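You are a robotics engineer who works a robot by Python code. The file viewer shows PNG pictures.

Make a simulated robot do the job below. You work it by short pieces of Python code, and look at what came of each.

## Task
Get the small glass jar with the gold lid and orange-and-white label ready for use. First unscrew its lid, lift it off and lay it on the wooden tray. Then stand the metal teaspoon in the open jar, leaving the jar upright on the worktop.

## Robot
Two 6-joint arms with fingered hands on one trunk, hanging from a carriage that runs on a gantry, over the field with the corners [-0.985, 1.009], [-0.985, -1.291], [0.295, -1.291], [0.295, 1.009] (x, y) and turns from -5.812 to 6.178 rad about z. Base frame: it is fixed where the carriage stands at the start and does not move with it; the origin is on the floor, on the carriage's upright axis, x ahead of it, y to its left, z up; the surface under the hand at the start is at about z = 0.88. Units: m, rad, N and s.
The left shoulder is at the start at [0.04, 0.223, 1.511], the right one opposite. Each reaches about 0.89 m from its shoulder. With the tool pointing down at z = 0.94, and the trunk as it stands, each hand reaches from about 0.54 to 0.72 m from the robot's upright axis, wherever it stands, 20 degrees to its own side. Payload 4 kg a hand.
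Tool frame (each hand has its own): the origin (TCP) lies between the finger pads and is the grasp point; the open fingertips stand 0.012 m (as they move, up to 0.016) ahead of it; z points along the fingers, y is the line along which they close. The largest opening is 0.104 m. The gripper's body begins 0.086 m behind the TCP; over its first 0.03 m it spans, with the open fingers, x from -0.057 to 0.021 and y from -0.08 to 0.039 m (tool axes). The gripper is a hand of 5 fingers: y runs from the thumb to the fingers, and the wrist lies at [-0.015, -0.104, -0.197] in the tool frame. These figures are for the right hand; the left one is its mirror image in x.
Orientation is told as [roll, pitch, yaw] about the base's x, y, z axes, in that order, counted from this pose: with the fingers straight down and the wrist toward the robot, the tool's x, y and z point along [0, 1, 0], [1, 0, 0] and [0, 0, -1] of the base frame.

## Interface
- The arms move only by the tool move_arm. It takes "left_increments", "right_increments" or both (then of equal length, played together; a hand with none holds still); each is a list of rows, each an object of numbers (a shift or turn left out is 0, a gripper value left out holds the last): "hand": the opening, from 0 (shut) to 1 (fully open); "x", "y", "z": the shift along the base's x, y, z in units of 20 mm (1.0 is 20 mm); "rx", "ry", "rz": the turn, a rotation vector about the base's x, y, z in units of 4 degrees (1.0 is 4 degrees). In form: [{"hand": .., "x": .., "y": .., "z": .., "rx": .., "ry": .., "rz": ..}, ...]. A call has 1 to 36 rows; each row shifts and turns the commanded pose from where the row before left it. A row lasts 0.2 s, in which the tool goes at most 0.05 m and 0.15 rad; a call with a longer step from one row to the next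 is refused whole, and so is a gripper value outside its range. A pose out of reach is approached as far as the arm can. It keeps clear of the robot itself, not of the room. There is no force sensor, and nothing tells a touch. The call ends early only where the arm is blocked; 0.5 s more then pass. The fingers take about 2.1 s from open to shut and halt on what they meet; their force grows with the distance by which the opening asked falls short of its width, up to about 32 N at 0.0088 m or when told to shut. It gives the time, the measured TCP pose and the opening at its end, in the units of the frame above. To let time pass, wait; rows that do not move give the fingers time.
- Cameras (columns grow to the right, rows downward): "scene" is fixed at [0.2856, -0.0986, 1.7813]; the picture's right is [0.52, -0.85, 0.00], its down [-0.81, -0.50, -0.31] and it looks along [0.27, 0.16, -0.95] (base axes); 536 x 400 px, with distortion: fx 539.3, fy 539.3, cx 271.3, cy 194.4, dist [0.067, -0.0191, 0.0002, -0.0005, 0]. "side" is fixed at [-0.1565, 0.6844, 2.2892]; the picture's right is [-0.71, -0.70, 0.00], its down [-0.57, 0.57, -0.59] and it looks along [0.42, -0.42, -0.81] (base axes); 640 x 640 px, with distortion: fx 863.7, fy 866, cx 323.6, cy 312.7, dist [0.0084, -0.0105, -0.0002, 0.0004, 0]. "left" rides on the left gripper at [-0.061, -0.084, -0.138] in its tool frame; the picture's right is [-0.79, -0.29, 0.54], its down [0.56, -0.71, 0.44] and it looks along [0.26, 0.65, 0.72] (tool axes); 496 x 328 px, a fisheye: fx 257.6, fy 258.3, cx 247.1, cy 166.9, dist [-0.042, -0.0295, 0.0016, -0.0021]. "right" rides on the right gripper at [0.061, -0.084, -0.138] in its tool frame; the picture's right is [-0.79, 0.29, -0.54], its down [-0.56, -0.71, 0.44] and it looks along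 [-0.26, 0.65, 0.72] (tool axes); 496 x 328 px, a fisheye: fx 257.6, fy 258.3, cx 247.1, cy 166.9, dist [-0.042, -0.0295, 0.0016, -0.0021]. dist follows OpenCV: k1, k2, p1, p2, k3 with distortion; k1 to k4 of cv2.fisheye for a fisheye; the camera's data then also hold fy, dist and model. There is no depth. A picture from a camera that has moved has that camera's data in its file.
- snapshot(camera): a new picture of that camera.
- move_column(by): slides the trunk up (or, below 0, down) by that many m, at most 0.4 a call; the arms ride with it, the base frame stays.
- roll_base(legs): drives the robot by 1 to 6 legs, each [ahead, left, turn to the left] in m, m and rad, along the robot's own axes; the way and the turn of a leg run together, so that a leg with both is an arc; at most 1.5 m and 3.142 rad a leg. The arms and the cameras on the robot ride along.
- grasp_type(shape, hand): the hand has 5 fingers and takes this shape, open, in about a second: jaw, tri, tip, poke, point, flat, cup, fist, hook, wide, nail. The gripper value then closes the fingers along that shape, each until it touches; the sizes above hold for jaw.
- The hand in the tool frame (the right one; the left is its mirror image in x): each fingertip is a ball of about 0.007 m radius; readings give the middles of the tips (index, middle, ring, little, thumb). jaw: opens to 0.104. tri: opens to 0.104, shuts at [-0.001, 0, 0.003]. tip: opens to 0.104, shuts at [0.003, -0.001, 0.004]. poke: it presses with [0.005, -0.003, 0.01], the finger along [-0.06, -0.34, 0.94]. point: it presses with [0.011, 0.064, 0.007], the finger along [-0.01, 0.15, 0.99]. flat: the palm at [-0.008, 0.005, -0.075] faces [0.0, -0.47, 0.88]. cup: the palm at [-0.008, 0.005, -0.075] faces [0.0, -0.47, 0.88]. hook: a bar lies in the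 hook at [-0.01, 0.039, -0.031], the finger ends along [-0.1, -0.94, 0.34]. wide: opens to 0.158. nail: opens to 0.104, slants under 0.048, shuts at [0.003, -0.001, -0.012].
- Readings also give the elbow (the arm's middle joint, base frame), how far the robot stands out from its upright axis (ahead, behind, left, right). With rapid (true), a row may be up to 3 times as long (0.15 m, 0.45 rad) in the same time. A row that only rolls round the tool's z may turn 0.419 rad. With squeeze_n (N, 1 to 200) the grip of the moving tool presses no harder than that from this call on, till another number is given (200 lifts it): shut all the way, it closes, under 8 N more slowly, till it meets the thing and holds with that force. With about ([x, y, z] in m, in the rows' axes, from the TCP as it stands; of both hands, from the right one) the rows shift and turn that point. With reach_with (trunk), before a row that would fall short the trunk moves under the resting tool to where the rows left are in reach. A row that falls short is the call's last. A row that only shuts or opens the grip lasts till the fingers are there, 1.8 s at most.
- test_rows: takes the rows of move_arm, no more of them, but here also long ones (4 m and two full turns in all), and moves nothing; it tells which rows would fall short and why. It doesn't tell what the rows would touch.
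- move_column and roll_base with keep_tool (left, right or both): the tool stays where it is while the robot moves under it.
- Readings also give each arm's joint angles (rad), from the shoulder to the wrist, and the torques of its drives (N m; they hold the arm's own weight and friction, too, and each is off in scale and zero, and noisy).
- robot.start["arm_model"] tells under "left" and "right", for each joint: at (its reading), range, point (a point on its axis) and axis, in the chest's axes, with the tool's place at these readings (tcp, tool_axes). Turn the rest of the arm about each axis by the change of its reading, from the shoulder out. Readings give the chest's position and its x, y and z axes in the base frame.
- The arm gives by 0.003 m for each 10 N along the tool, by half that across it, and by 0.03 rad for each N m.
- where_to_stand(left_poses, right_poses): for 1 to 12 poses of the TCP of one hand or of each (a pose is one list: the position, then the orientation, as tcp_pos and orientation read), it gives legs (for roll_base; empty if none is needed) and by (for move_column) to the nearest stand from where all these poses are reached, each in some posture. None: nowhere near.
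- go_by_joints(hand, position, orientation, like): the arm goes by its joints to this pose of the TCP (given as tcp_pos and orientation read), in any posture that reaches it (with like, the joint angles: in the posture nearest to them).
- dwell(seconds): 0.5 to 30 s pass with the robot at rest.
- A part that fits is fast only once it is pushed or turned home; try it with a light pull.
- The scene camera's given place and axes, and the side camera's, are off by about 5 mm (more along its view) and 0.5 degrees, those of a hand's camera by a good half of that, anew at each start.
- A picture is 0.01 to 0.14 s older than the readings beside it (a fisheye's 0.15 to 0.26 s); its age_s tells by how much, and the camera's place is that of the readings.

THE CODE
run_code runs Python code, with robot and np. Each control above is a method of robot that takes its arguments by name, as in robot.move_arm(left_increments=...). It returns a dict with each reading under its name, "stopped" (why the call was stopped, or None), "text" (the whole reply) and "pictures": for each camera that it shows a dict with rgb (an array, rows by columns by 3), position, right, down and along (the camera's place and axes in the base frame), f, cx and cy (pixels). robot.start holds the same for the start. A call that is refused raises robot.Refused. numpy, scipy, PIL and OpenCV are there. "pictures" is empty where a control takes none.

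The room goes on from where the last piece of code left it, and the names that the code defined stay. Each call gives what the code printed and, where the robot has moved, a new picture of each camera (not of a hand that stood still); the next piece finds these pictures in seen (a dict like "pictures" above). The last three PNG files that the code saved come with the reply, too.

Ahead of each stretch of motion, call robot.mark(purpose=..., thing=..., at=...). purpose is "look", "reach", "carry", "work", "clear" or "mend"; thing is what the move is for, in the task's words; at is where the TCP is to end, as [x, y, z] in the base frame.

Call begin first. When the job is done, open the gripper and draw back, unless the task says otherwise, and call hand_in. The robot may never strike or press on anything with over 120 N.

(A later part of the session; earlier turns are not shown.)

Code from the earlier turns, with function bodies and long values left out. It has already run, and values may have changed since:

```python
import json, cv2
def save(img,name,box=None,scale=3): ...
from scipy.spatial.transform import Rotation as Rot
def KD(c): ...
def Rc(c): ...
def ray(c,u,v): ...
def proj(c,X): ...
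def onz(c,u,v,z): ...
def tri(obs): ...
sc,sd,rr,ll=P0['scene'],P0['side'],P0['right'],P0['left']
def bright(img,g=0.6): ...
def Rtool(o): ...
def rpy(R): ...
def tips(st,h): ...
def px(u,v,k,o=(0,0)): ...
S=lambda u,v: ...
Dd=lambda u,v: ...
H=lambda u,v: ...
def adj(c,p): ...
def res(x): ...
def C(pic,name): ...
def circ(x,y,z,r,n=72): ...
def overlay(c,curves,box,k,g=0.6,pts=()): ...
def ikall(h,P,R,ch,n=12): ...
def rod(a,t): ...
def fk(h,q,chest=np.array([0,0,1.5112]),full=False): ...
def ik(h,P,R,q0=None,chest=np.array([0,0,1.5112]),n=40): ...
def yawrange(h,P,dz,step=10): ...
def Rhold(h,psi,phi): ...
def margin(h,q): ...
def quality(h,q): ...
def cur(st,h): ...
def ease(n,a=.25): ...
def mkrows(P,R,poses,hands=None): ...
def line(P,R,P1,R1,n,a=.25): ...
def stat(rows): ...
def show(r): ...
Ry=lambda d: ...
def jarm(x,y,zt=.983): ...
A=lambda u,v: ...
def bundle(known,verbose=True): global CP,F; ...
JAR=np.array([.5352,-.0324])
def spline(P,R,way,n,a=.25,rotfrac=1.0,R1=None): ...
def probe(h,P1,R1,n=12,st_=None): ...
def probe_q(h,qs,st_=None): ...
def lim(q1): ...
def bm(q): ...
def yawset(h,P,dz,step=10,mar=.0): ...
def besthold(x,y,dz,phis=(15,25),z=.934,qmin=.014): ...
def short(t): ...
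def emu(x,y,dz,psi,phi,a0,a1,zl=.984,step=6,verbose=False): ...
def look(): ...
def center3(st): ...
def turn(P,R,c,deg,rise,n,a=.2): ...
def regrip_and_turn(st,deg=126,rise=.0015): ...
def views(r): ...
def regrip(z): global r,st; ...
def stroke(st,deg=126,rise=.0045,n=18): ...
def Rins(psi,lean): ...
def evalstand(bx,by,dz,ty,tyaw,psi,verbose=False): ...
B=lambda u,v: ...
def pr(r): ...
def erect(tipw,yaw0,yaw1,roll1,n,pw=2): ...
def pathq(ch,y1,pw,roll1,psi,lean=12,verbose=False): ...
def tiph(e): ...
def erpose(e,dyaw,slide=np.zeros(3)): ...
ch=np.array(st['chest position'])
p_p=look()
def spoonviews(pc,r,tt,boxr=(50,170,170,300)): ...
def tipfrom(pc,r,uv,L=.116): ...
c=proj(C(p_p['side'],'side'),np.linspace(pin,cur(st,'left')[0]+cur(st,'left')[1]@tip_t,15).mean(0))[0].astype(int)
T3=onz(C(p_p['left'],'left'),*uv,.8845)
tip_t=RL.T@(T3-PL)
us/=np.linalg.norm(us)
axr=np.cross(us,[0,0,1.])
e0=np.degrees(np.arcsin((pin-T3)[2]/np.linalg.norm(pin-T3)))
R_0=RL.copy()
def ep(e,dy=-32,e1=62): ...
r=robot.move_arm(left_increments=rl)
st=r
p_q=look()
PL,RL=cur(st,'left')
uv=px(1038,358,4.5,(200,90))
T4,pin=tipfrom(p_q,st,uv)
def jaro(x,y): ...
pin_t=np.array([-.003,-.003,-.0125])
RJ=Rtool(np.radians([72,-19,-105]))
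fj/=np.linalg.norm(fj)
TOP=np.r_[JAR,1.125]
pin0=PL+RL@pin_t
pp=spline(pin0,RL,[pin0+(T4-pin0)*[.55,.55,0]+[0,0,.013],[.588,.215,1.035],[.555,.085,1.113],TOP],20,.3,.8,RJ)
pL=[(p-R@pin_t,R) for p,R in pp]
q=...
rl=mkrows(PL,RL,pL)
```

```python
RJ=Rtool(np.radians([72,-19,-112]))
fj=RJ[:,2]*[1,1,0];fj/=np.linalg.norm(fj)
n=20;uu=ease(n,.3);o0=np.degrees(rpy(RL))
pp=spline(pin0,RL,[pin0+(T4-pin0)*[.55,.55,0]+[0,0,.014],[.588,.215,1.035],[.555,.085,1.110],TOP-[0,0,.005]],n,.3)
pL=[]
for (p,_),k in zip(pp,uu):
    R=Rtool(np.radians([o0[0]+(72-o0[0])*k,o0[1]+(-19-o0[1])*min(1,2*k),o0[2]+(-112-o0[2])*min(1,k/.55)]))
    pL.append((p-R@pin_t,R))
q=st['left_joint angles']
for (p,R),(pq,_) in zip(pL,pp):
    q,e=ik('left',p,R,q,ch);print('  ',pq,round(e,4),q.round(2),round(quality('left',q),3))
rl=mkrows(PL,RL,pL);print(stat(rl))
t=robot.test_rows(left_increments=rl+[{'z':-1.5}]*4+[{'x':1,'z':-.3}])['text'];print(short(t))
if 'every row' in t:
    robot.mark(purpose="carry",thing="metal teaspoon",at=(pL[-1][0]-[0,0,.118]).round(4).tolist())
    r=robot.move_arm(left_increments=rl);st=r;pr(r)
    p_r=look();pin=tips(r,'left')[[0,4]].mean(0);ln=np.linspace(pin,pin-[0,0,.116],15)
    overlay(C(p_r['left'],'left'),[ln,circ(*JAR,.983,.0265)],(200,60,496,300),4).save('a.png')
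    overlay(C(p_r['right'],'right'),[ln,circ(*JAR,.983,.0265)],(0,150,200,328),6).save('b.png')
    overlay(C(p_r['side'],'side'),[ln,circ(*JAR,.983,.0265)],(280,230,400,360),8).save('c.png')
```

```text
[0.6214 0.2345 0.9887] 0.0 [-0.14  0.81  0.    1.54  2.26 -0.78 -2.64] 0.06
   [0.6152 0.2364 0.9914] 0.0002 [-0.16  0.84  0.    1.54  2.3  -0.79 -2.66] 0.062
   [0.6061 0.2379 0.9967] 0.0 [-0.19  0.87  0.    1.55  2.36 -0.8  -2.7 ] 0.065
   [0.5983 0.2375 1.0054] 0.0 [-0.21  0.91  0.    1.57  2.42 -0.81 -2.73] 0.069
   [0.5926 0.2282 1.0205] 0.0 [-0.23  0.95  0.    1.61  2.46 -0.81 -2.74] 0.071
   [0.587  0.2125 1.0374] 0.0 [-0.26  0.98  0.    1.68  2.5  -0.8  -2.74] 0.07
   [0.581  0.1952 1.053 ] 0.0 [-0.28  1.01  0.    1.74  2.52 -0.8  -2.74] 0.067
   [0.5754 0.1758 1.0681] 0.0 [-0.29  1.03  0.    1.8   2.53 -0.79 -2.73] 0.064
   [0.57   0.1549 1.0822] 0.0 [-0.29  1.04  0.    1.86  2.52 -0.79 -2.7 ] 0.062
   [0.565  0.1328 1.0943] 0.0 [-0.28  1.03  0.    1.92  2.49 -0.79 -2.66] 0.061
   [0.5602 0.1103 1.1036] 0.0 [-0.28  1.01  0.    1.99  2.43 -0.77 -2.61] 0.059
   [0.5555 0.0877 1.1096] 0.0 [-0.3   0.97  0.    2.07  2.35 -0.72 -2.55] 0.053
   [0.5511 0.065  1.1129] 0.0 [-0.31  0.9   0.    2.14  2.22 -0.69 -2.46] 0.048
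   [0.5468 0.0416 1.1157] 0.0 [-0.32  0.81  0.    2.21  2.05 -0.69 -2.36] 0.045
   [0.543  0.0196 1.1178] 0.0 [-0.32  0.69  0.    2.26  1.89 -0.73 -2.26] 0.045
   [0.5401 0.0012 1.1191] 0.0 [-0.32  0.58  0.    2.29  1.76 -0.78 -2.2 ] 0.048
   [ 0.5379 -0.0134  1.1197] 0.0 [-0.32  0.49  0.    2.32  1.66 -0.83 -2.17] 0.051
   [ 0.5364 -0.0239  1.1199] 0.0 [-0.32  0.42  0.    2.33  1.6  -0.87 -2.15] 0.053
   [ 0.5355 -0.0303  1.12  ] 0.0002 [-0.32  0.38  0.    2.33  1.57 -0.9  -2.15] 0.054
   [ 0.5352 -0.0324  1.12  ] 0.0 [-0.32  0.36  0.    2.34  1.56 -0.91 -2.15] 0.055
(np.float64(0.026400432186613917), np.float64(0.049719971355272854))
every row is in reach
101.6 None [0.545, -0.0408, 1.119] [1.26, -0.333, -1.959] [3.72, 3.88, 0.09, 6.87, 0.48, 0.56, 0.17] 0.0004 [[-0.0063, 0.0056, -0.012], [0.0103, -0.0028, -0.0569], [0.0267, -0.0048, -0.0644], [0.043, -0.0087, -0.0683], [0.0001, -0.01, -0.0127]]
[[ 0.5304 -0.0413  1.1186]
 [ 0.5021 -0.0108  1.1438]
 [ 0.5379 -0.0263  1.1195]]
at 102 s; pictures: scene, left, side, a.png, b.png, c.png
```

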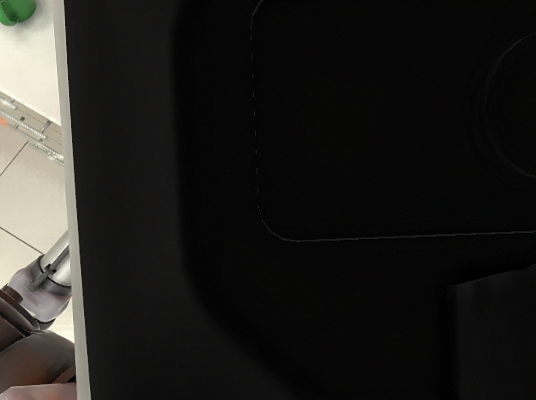

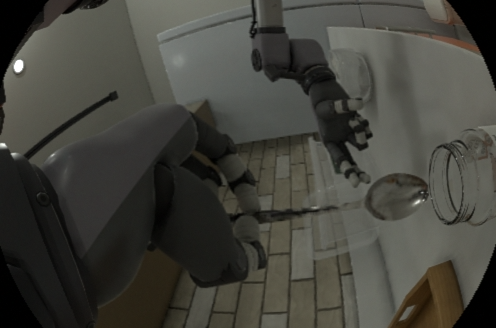

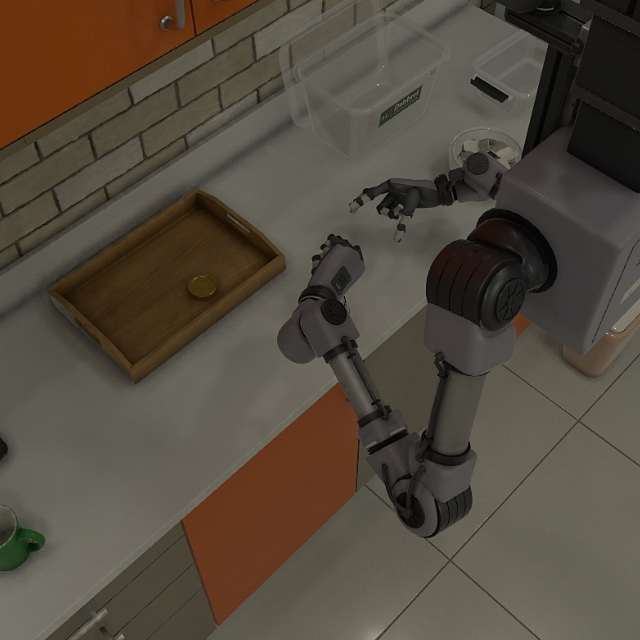

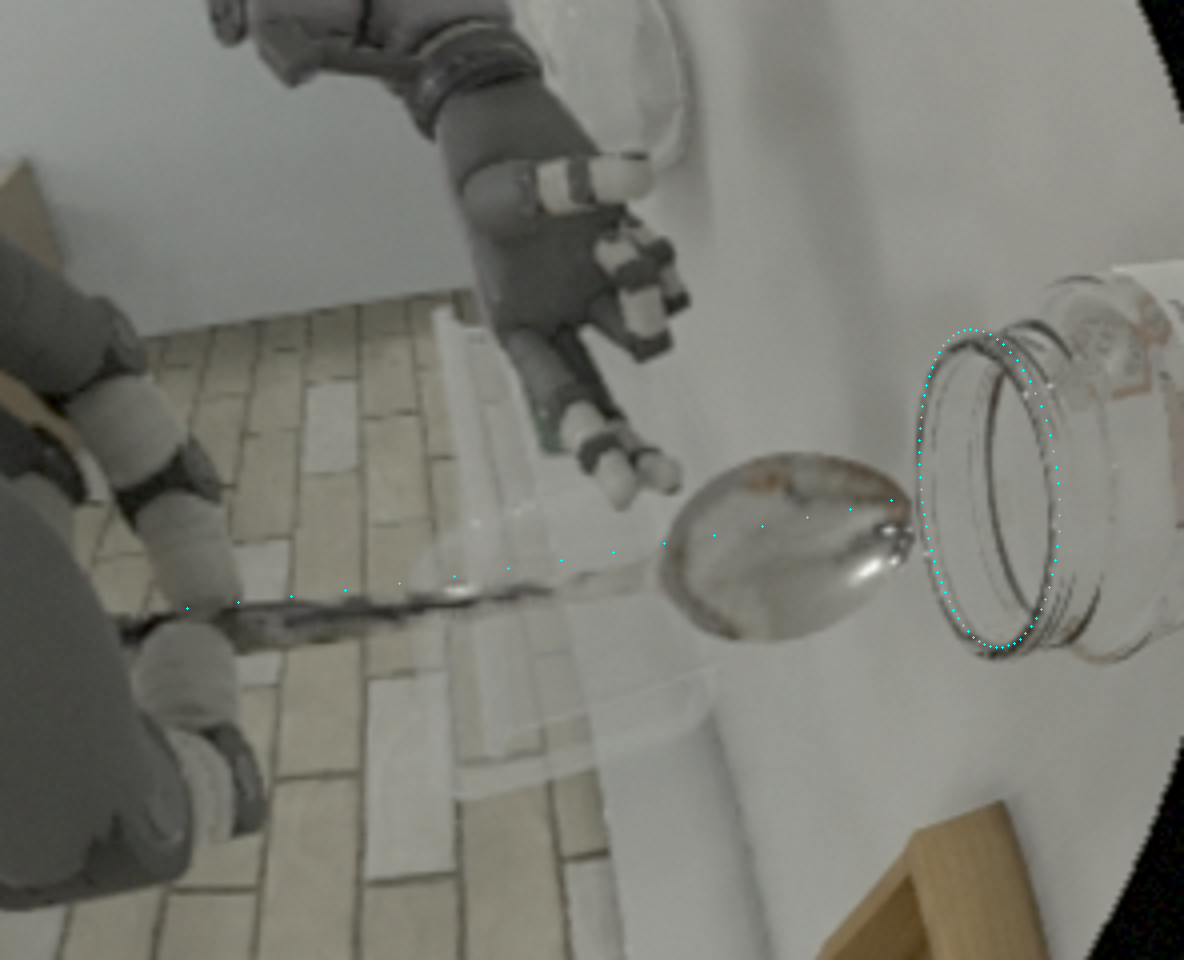

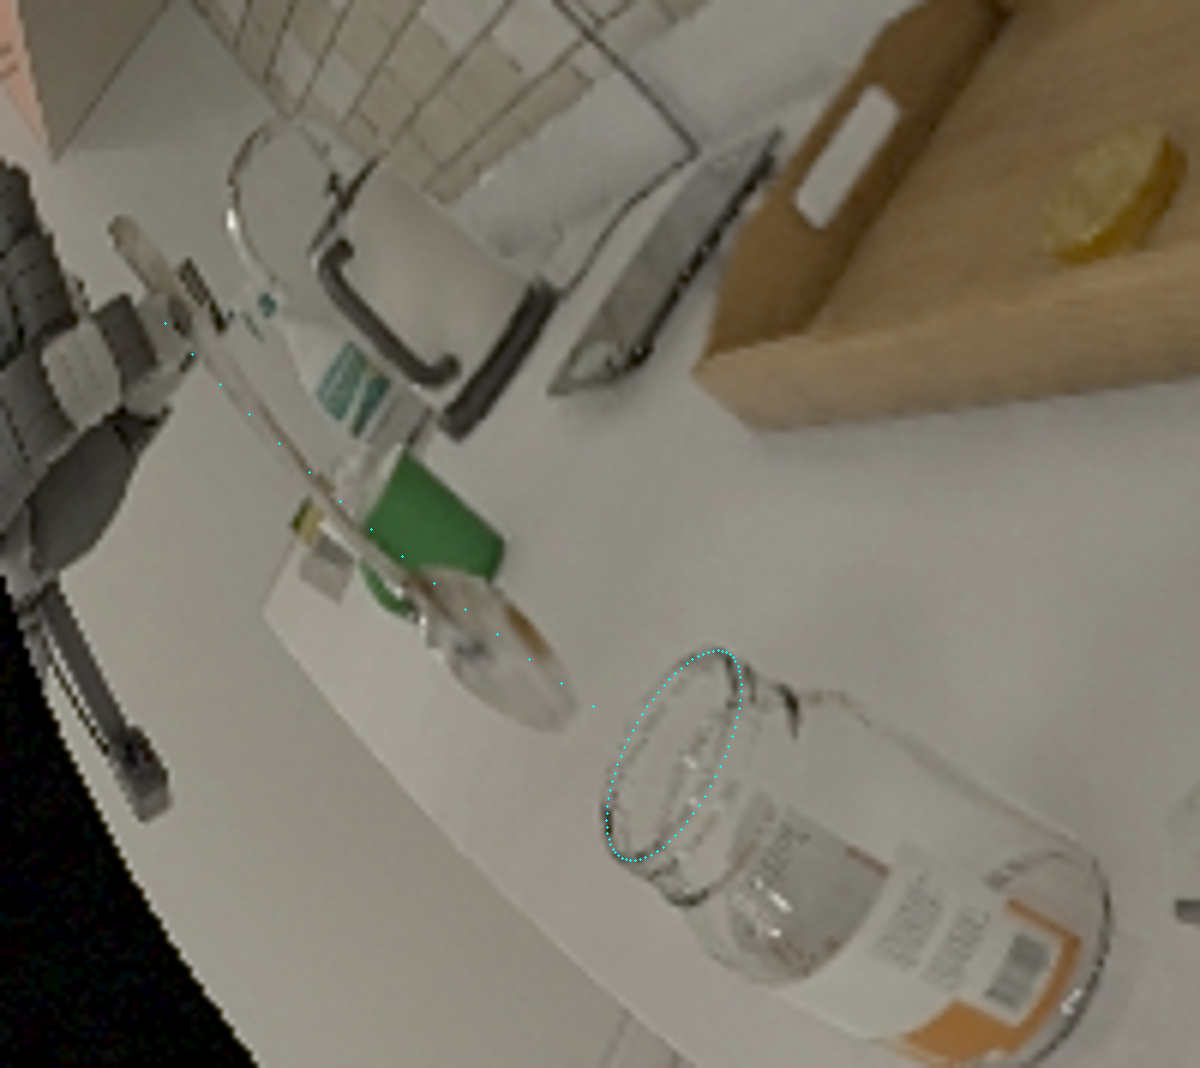

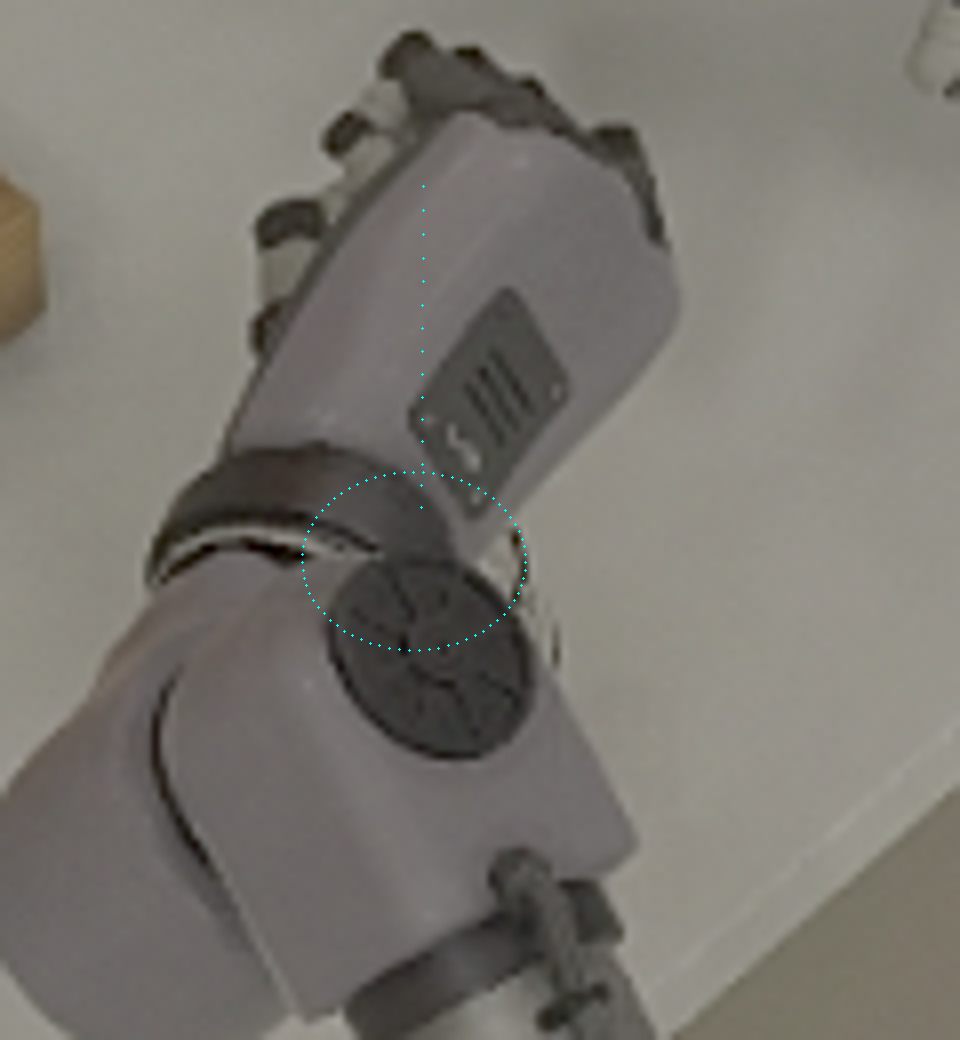

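```python
cl=C(p_r['left'],'left');cr=C(p_r['right'],'right')
Lq=lambda u,v:px(u,v,4,(200,60));Rq=lambda u,v:px(u,v,6,(0,150))
Tp,e1=tri([(cl,*Lq(915,530)),(cr,*Rq(568,724))]);Bc,e2=tri([(cl,*Lq(787,546)),(cr,*Rq(497,648))]);Nk,e3=tri([(cl,*Lq(660,575)),(cr,*Rq(418,578))])
print('tip',Tp,e1,'bowl',Bc,e2,'neck',Nk,e3,'pin',pin,np.linalg.norm(Tp-pin))
print('rim',tri([(cl,*Lq(989,494)),(cr,*Rq(674,755))]))
print(fj)
```

```text
tip [ 0.5293 -0.022   1.0038] [0.0017, 0.0017] bowl [ 0.5325 -0.0269  1.0256] [0.0006, 0.0006] neck [ 0.5334 -0.0264  1.0468] [0.0003, 0.0003] pin [ 0.5341 -0.0338  1.1191] 0.11600238597921747
rim (array([ 0.5357, -0.0318,  0.9819]), [0.0, 0.0])
[ 0.8826 -0.4701 -0.    ]
at 102 s; pictures: none, as the robot has not moved
```

```python
PL,RL=cur(st,'left')
d0=np.array([.003,-.005,0])
pL=spline(PL,RL,[PL+d0+[0,0,-.018],PL+d0+[0,0,-.07],PL+d0-.003*fj+[0,0,-.116]],13,.35)
print(np.array([p-PL for p,R in pL]))
rl=mkrows(PL,RL,pL)
robot.mark(purpose="carry",thing="metal teaspoon",at=pL[-1][0].round(4).tolist())
r=robot.move_arm(left_increments=rl);st=r;pr(r)
def jarviews(r):
    pc=look();pin=tips(r,'left')[[0,4]].mean(0)
    cur_=[circ(.5357,-.0318,.982,.0265),circ(.5357,-.0318,.886,.031)]
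    overlay(C(pc['left'],'left'),cur_,(200,90,496,300),4).save('a.png')
    overlay(C(pc['right'],'right'),cur_,(50,215,200,328),8).save('b.png')
    return pc
p_s=jarviews(r)
```

```text
[[ 0.0003 -0.0005 -0.0014]
 [ 0.0013 -0.0021 -0.0057]
 [ 0.0026 -0.0044 -0.0129]
 [ 0.003  -0.005  -0.0232]
 [ 0.003  -0.005  -0.0367]
 [ 0.003  -0.005  -0.0506]
 [ 0.003  -0.005  -0.0645]
 [ 0.0029 -0.0049 -0.0782]
 [ 0.0022 -0.0046 -0.0918]
 [ 0.0015 -0.0042 -0.1024]
 [ 0.0009 -0.0039 -0.11  ]
 [ 0.0005 -0.0037 -0.1145]
 [ 0.0004 -0.0036 -0.116 ]]
104.6 None [0.5458, -0.0438, 1.0044] [1.26, -0.333, -1.961] [4.69, 2.97, 0.08, 7.16, 0.83, 0.15, 0.21] 0.0013 [[-0.0063, 0.0056, -0.012], [0.0103, -0.0028, -0.0569], [0.0267, -0.0048, -0.0644], [0.043, -0.0087, -0.0683], [-0.0015, -0.0119, -0.0134]]
[[ 0.5311 -0.0443  1.004 ]
 [ 0.503  -0.0137  1.0292]
 [ 0.5382 -0.0276  1.003 ]]
at 105 s; pictures: scene, left, side, a.png, b.png
```

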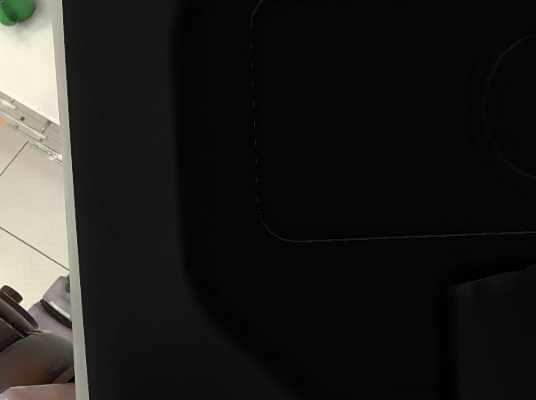

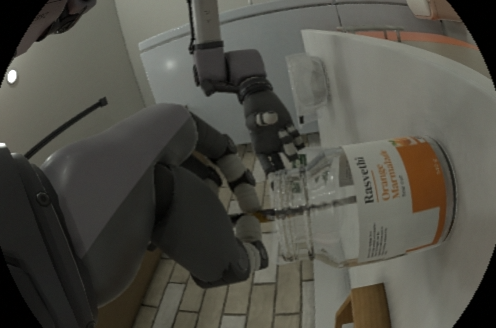

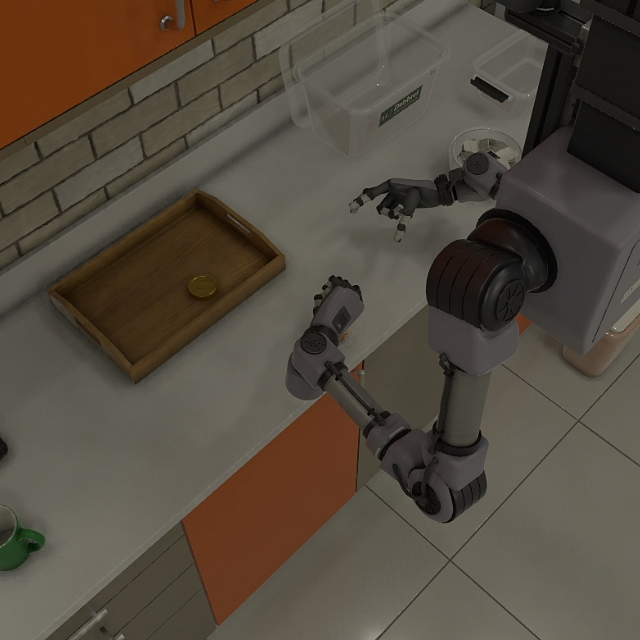

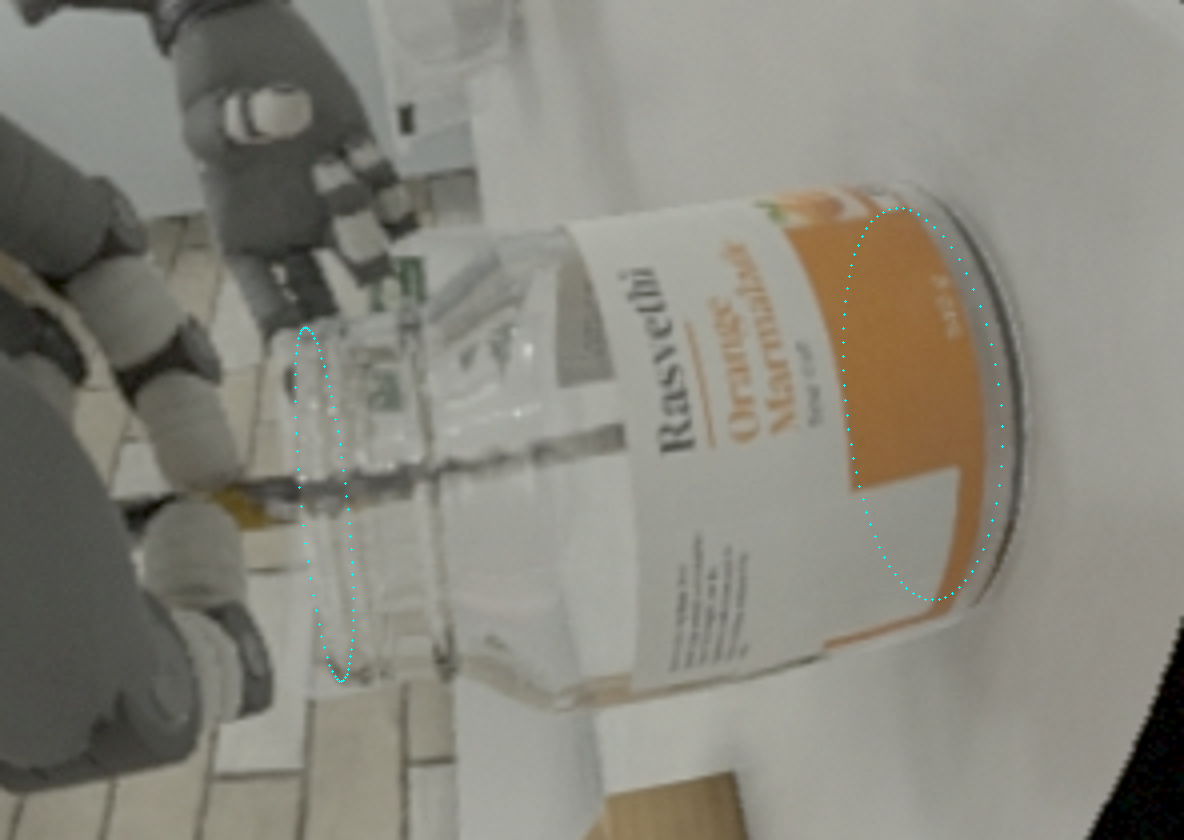

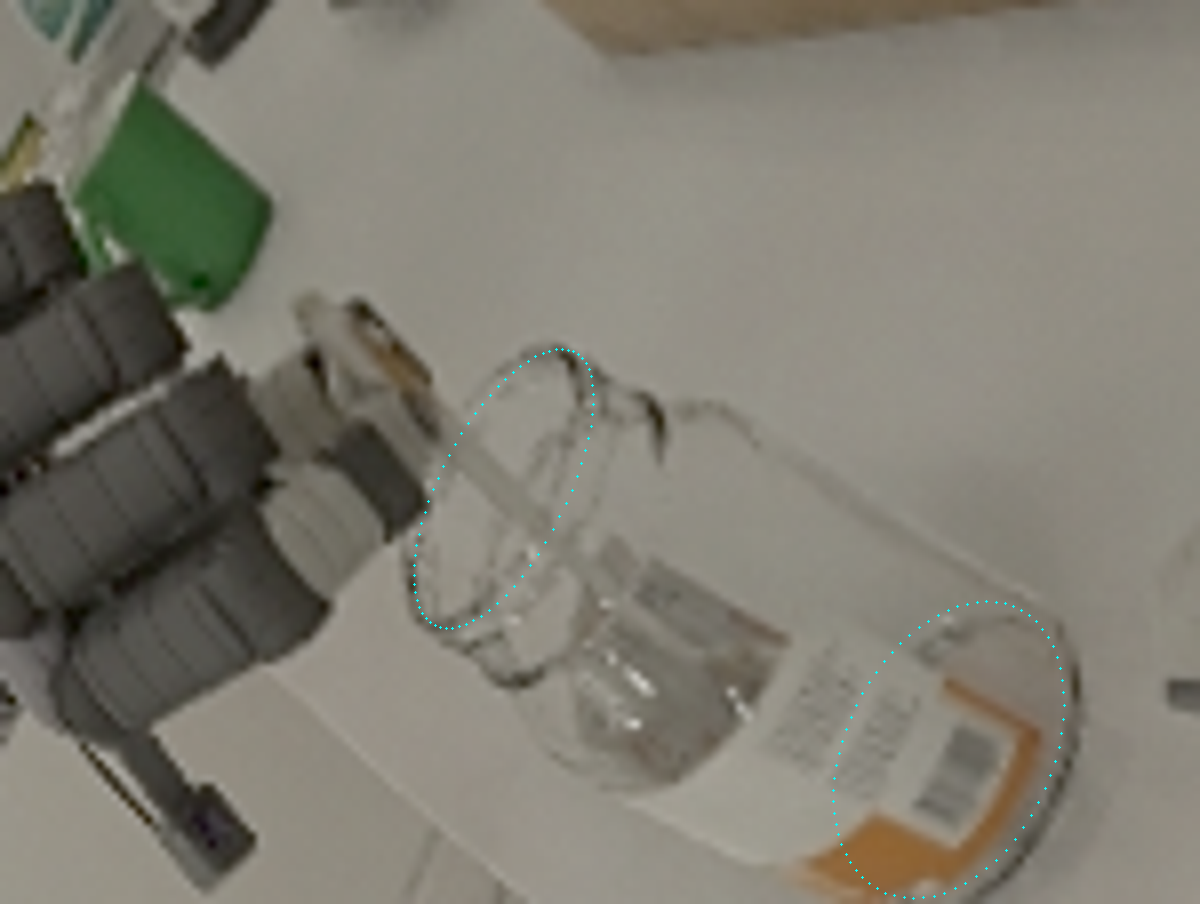

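```python
PL,RL=cur(st,'left')
pL=line(PL,RL,PL+.016*fj+[0,0,-.001],RL,4,.5)
r=robot.move_arm(left_increments=mkrows(PL,RL,pL));st=r;pr(r)
robot.mark(purpose="clear",thing="metal teaspoon",at=[.50,.09,1.07])
r=robot.move_arm(left_increments=[{'hand':.26},{'x':0.0},{'x':0.0}]);st=r;pr(r)
p_t=jarviews(r)
```

```text
105.7 None [0.5586, -0.0481, 1.0024] [1.26, -0.333, -1.961] [5.65, 2.16, -0.05, 7.08, 0.87, 0.2, 0.22] 0.0013 [[-0.0063, 0.0056, -0.012], [0.0103, -0.0028, -0.0569], [0.0267, -0.0048, -0.0644], [0.043, -0.0087, -0.0683], [-0.0015, -0.0119, -0.0134]]
[[ 0.5439 -0.0486  1.002 ]
 [ 0.5158 -0.018   1.0272]
 [ 0.551  -0.0319  1.001 ]]
107.5 None [0.5589, -0.0482, 1.0026] [1.26, -0.333, -1.961] [4.87, 2.71, 0.23, 6.93, 0.91, 0.22, 0.18] 0.027 [[-0.0084, 0.0202, -0.0122], [0.0099, -0.0047, -0.0474], [0.0253, -0.0069, -0.0553], [0.0419, -0.0101, -0.0627], [-0.0009, -0.0226, -0.0129]]
[[ 0.538  -0.0617  1.0052]
 [ 0.5246 -0.0208  1.0237]
 [ 0.5558 -0.0227  0.9981]]
at 108 s; pictures: scene, left, side, a.png, b.png
```

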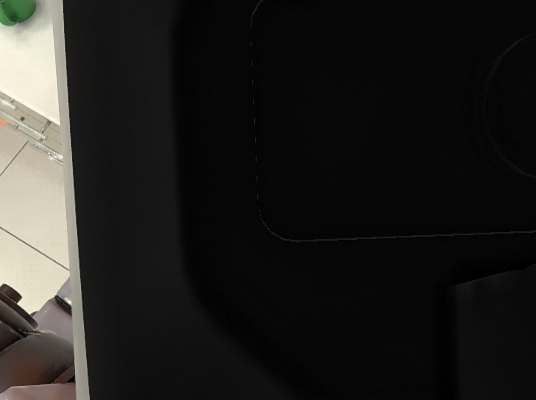

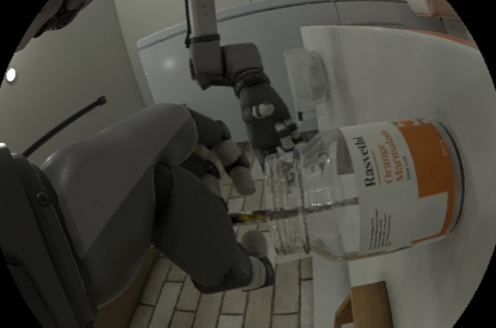

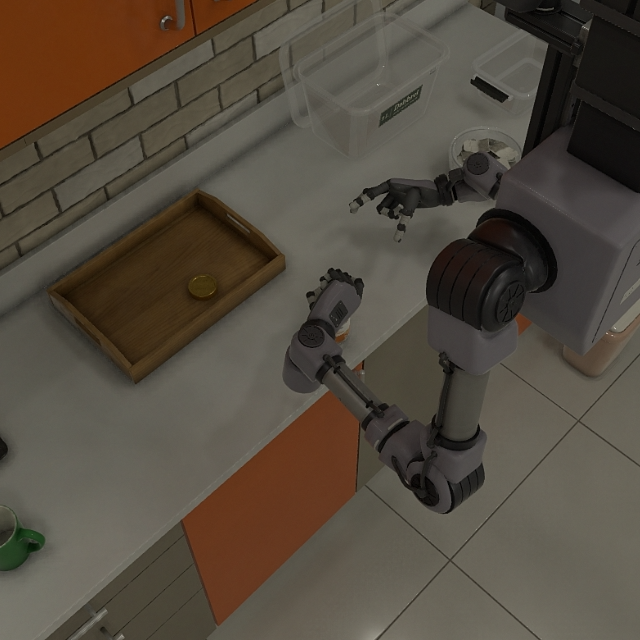

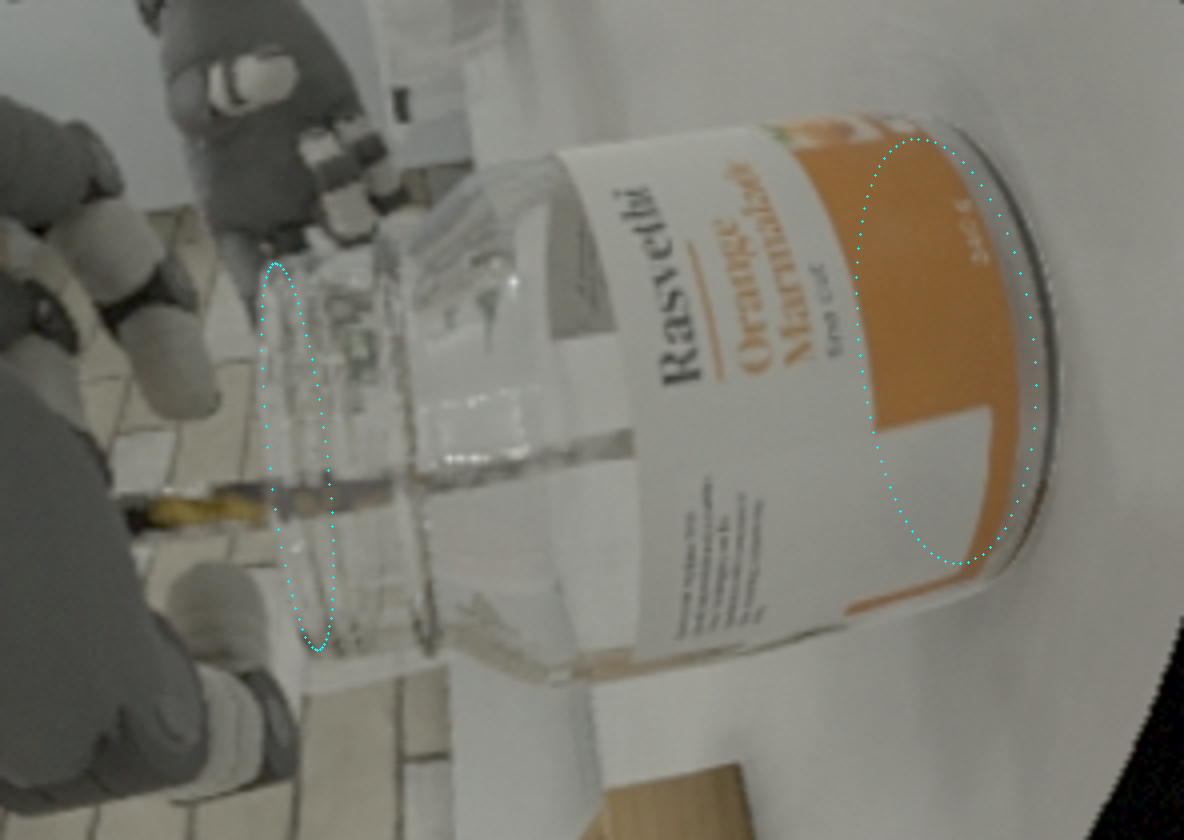

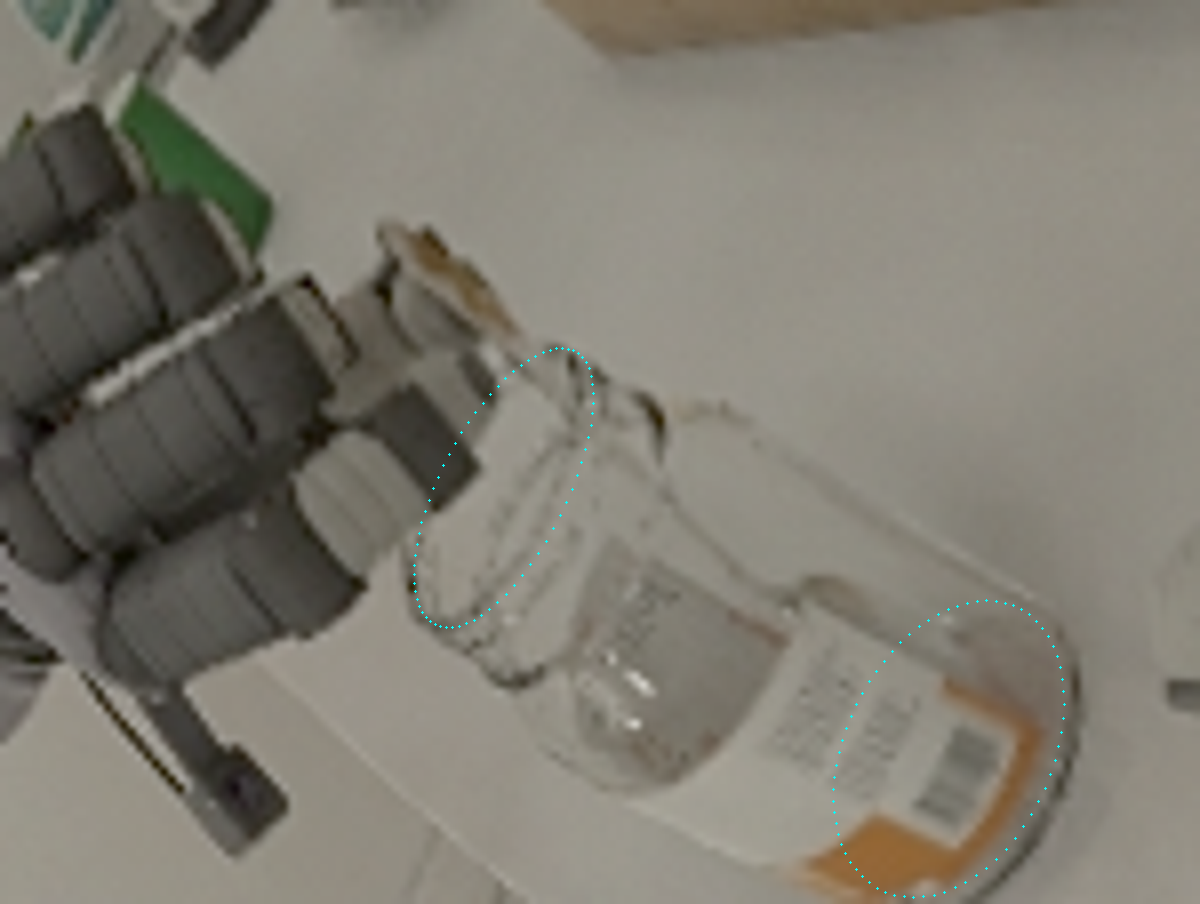

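```python
PL,RL=cur(st,'left')
pL=spline(PL,RL,[PL-.035*fj+[0,0,.018],[.50,.085,1.075]],11,.35,1,Rtool(np.radians([62,-14,-112])))
rl=mkrows(PL,RL,pL,[None]*4+[1.0]+[None]*6);print(stat(rl))
t=robot.test_rows(left_increments=rl)['text'];print(short(t))
if 'every row' in t:
    robot.mark(purpose="clear",thing="metal teaspoon and jar",at=[.50,.085,1.075])
    r=robot.move_arm(left_increments=rl+[{'x':0.0}]*2,squeeze_n=200);st=r;pr(r)
    p_u=look()
    overlay(C(p_u['right'],'right'),[circ(.5357,-.0318,.982,.0265)],(50,200,200,328),8).save('a.png')
    save(bright(p_u['side']['rgb']),'b.png',(150,220,400,380),5)
    a=p_u['side']['rgb'].astype(float);b=sd['rgb'].astype(float)
    df=np.abs(cv2.GaussianBlur(a,(0,0),1.2)-cv2.GaussianBlur(b,(0,0),1.2)).max(2)
    save(np.clip(df*6,0,255),'c.png',None,1.5)
```

```text
(np.float64(0.02437107605502884), np.float64(0.027559584918865287))
every row is in reach
110.3 None [0.5002, 0.0835, 1.0757] [1.079, -0.247, -1.949] [4.37, 9.93, 0.08, 3.48, 0.55, -0.16, 0.21] 0.0991 [[-0.0118, 0.058, 0.003], [0.0099, -0.0047, -0.0474], [0.0253, -0.0069, -0.0553], [0.0419, -0.0101, -0.0627], [0.0004, -0.0592, 0.0021]]
[[0.4756 0.0296 1.0784]
 [0.4702 0.1085 1.1047]
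 [0.5232 0.1359 1.0606]]
at 110 s; pictures: scene, left, side, a.png, b.png, c.png
```

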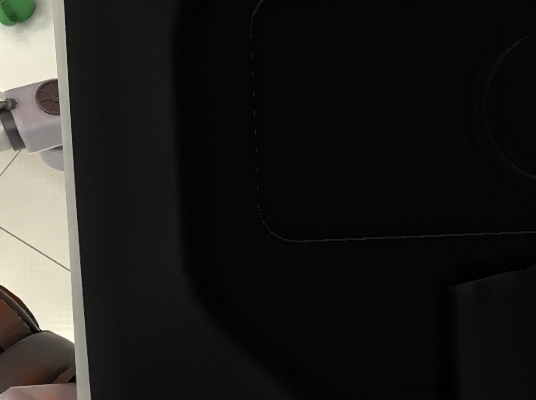

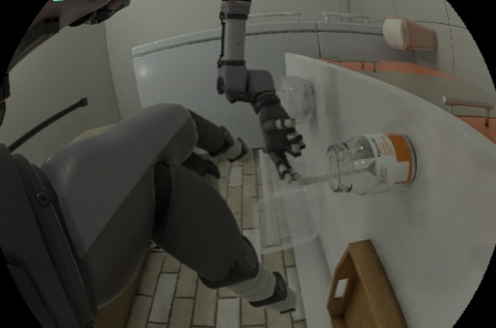

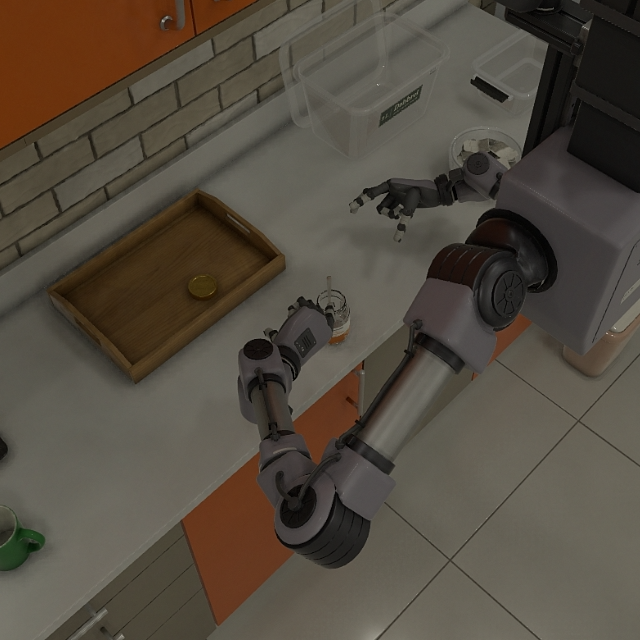

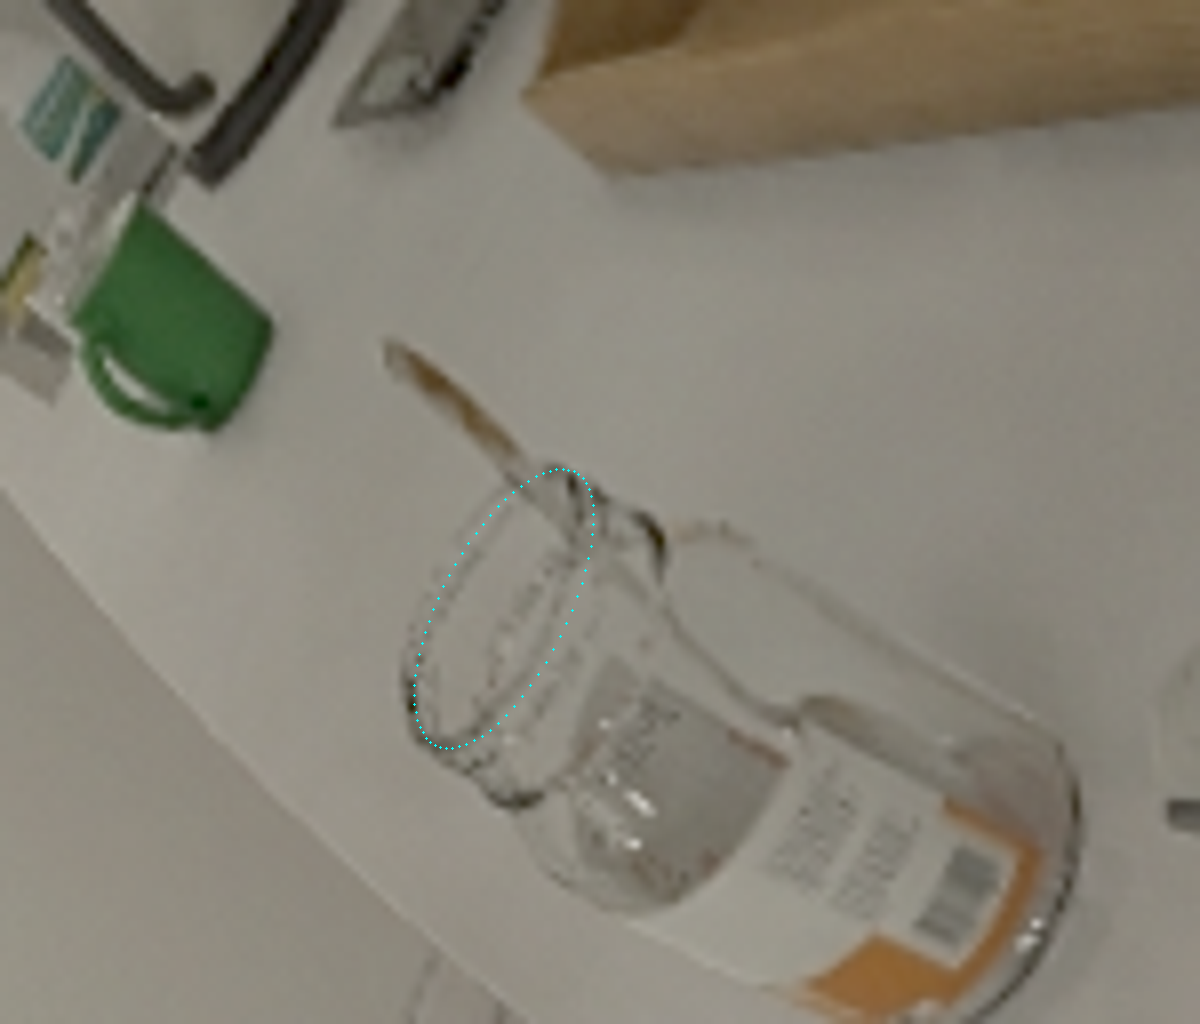

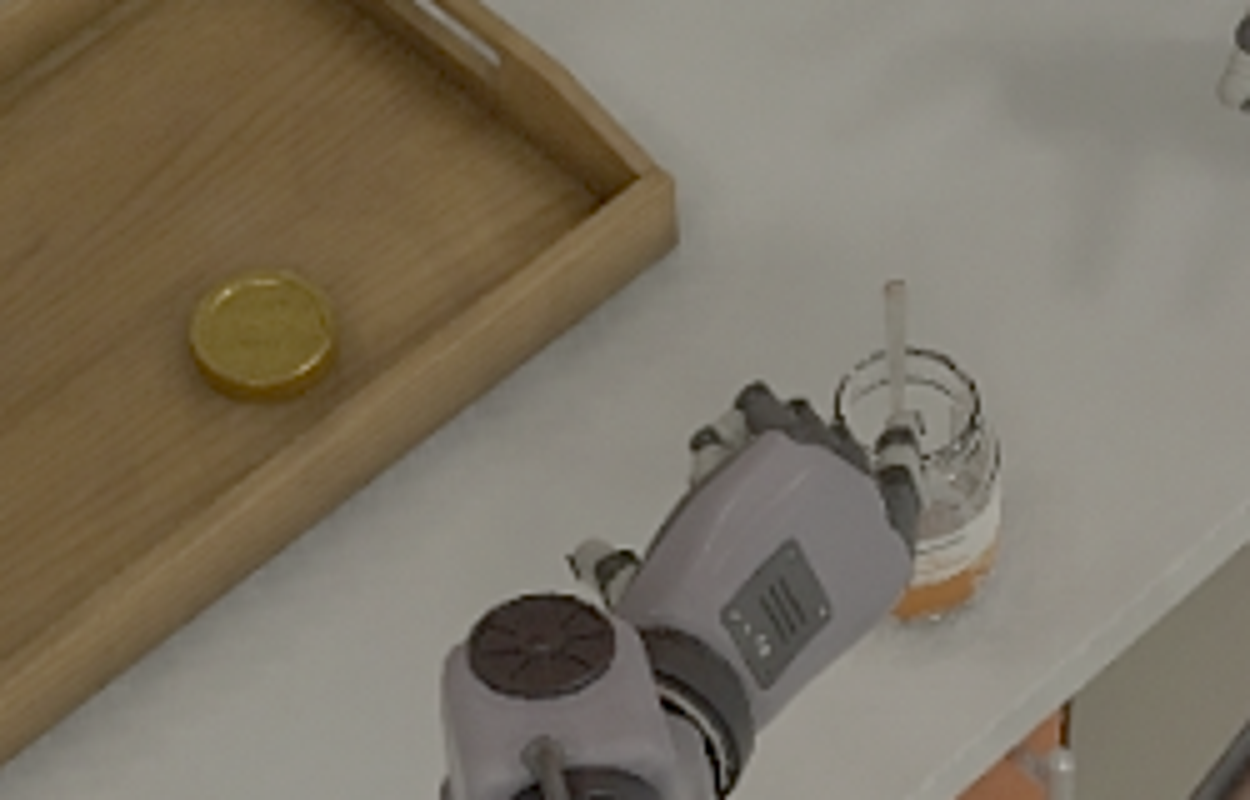

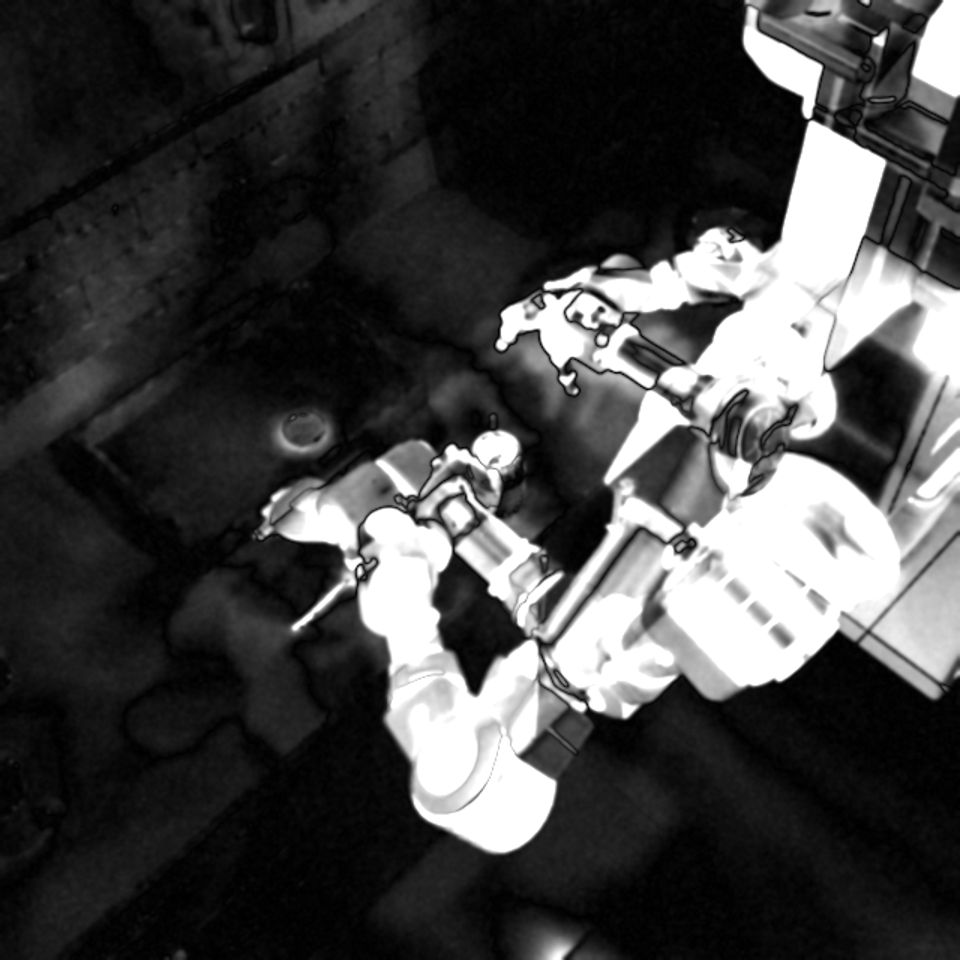

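Request:
hand_in()

```text
Handed in.
```

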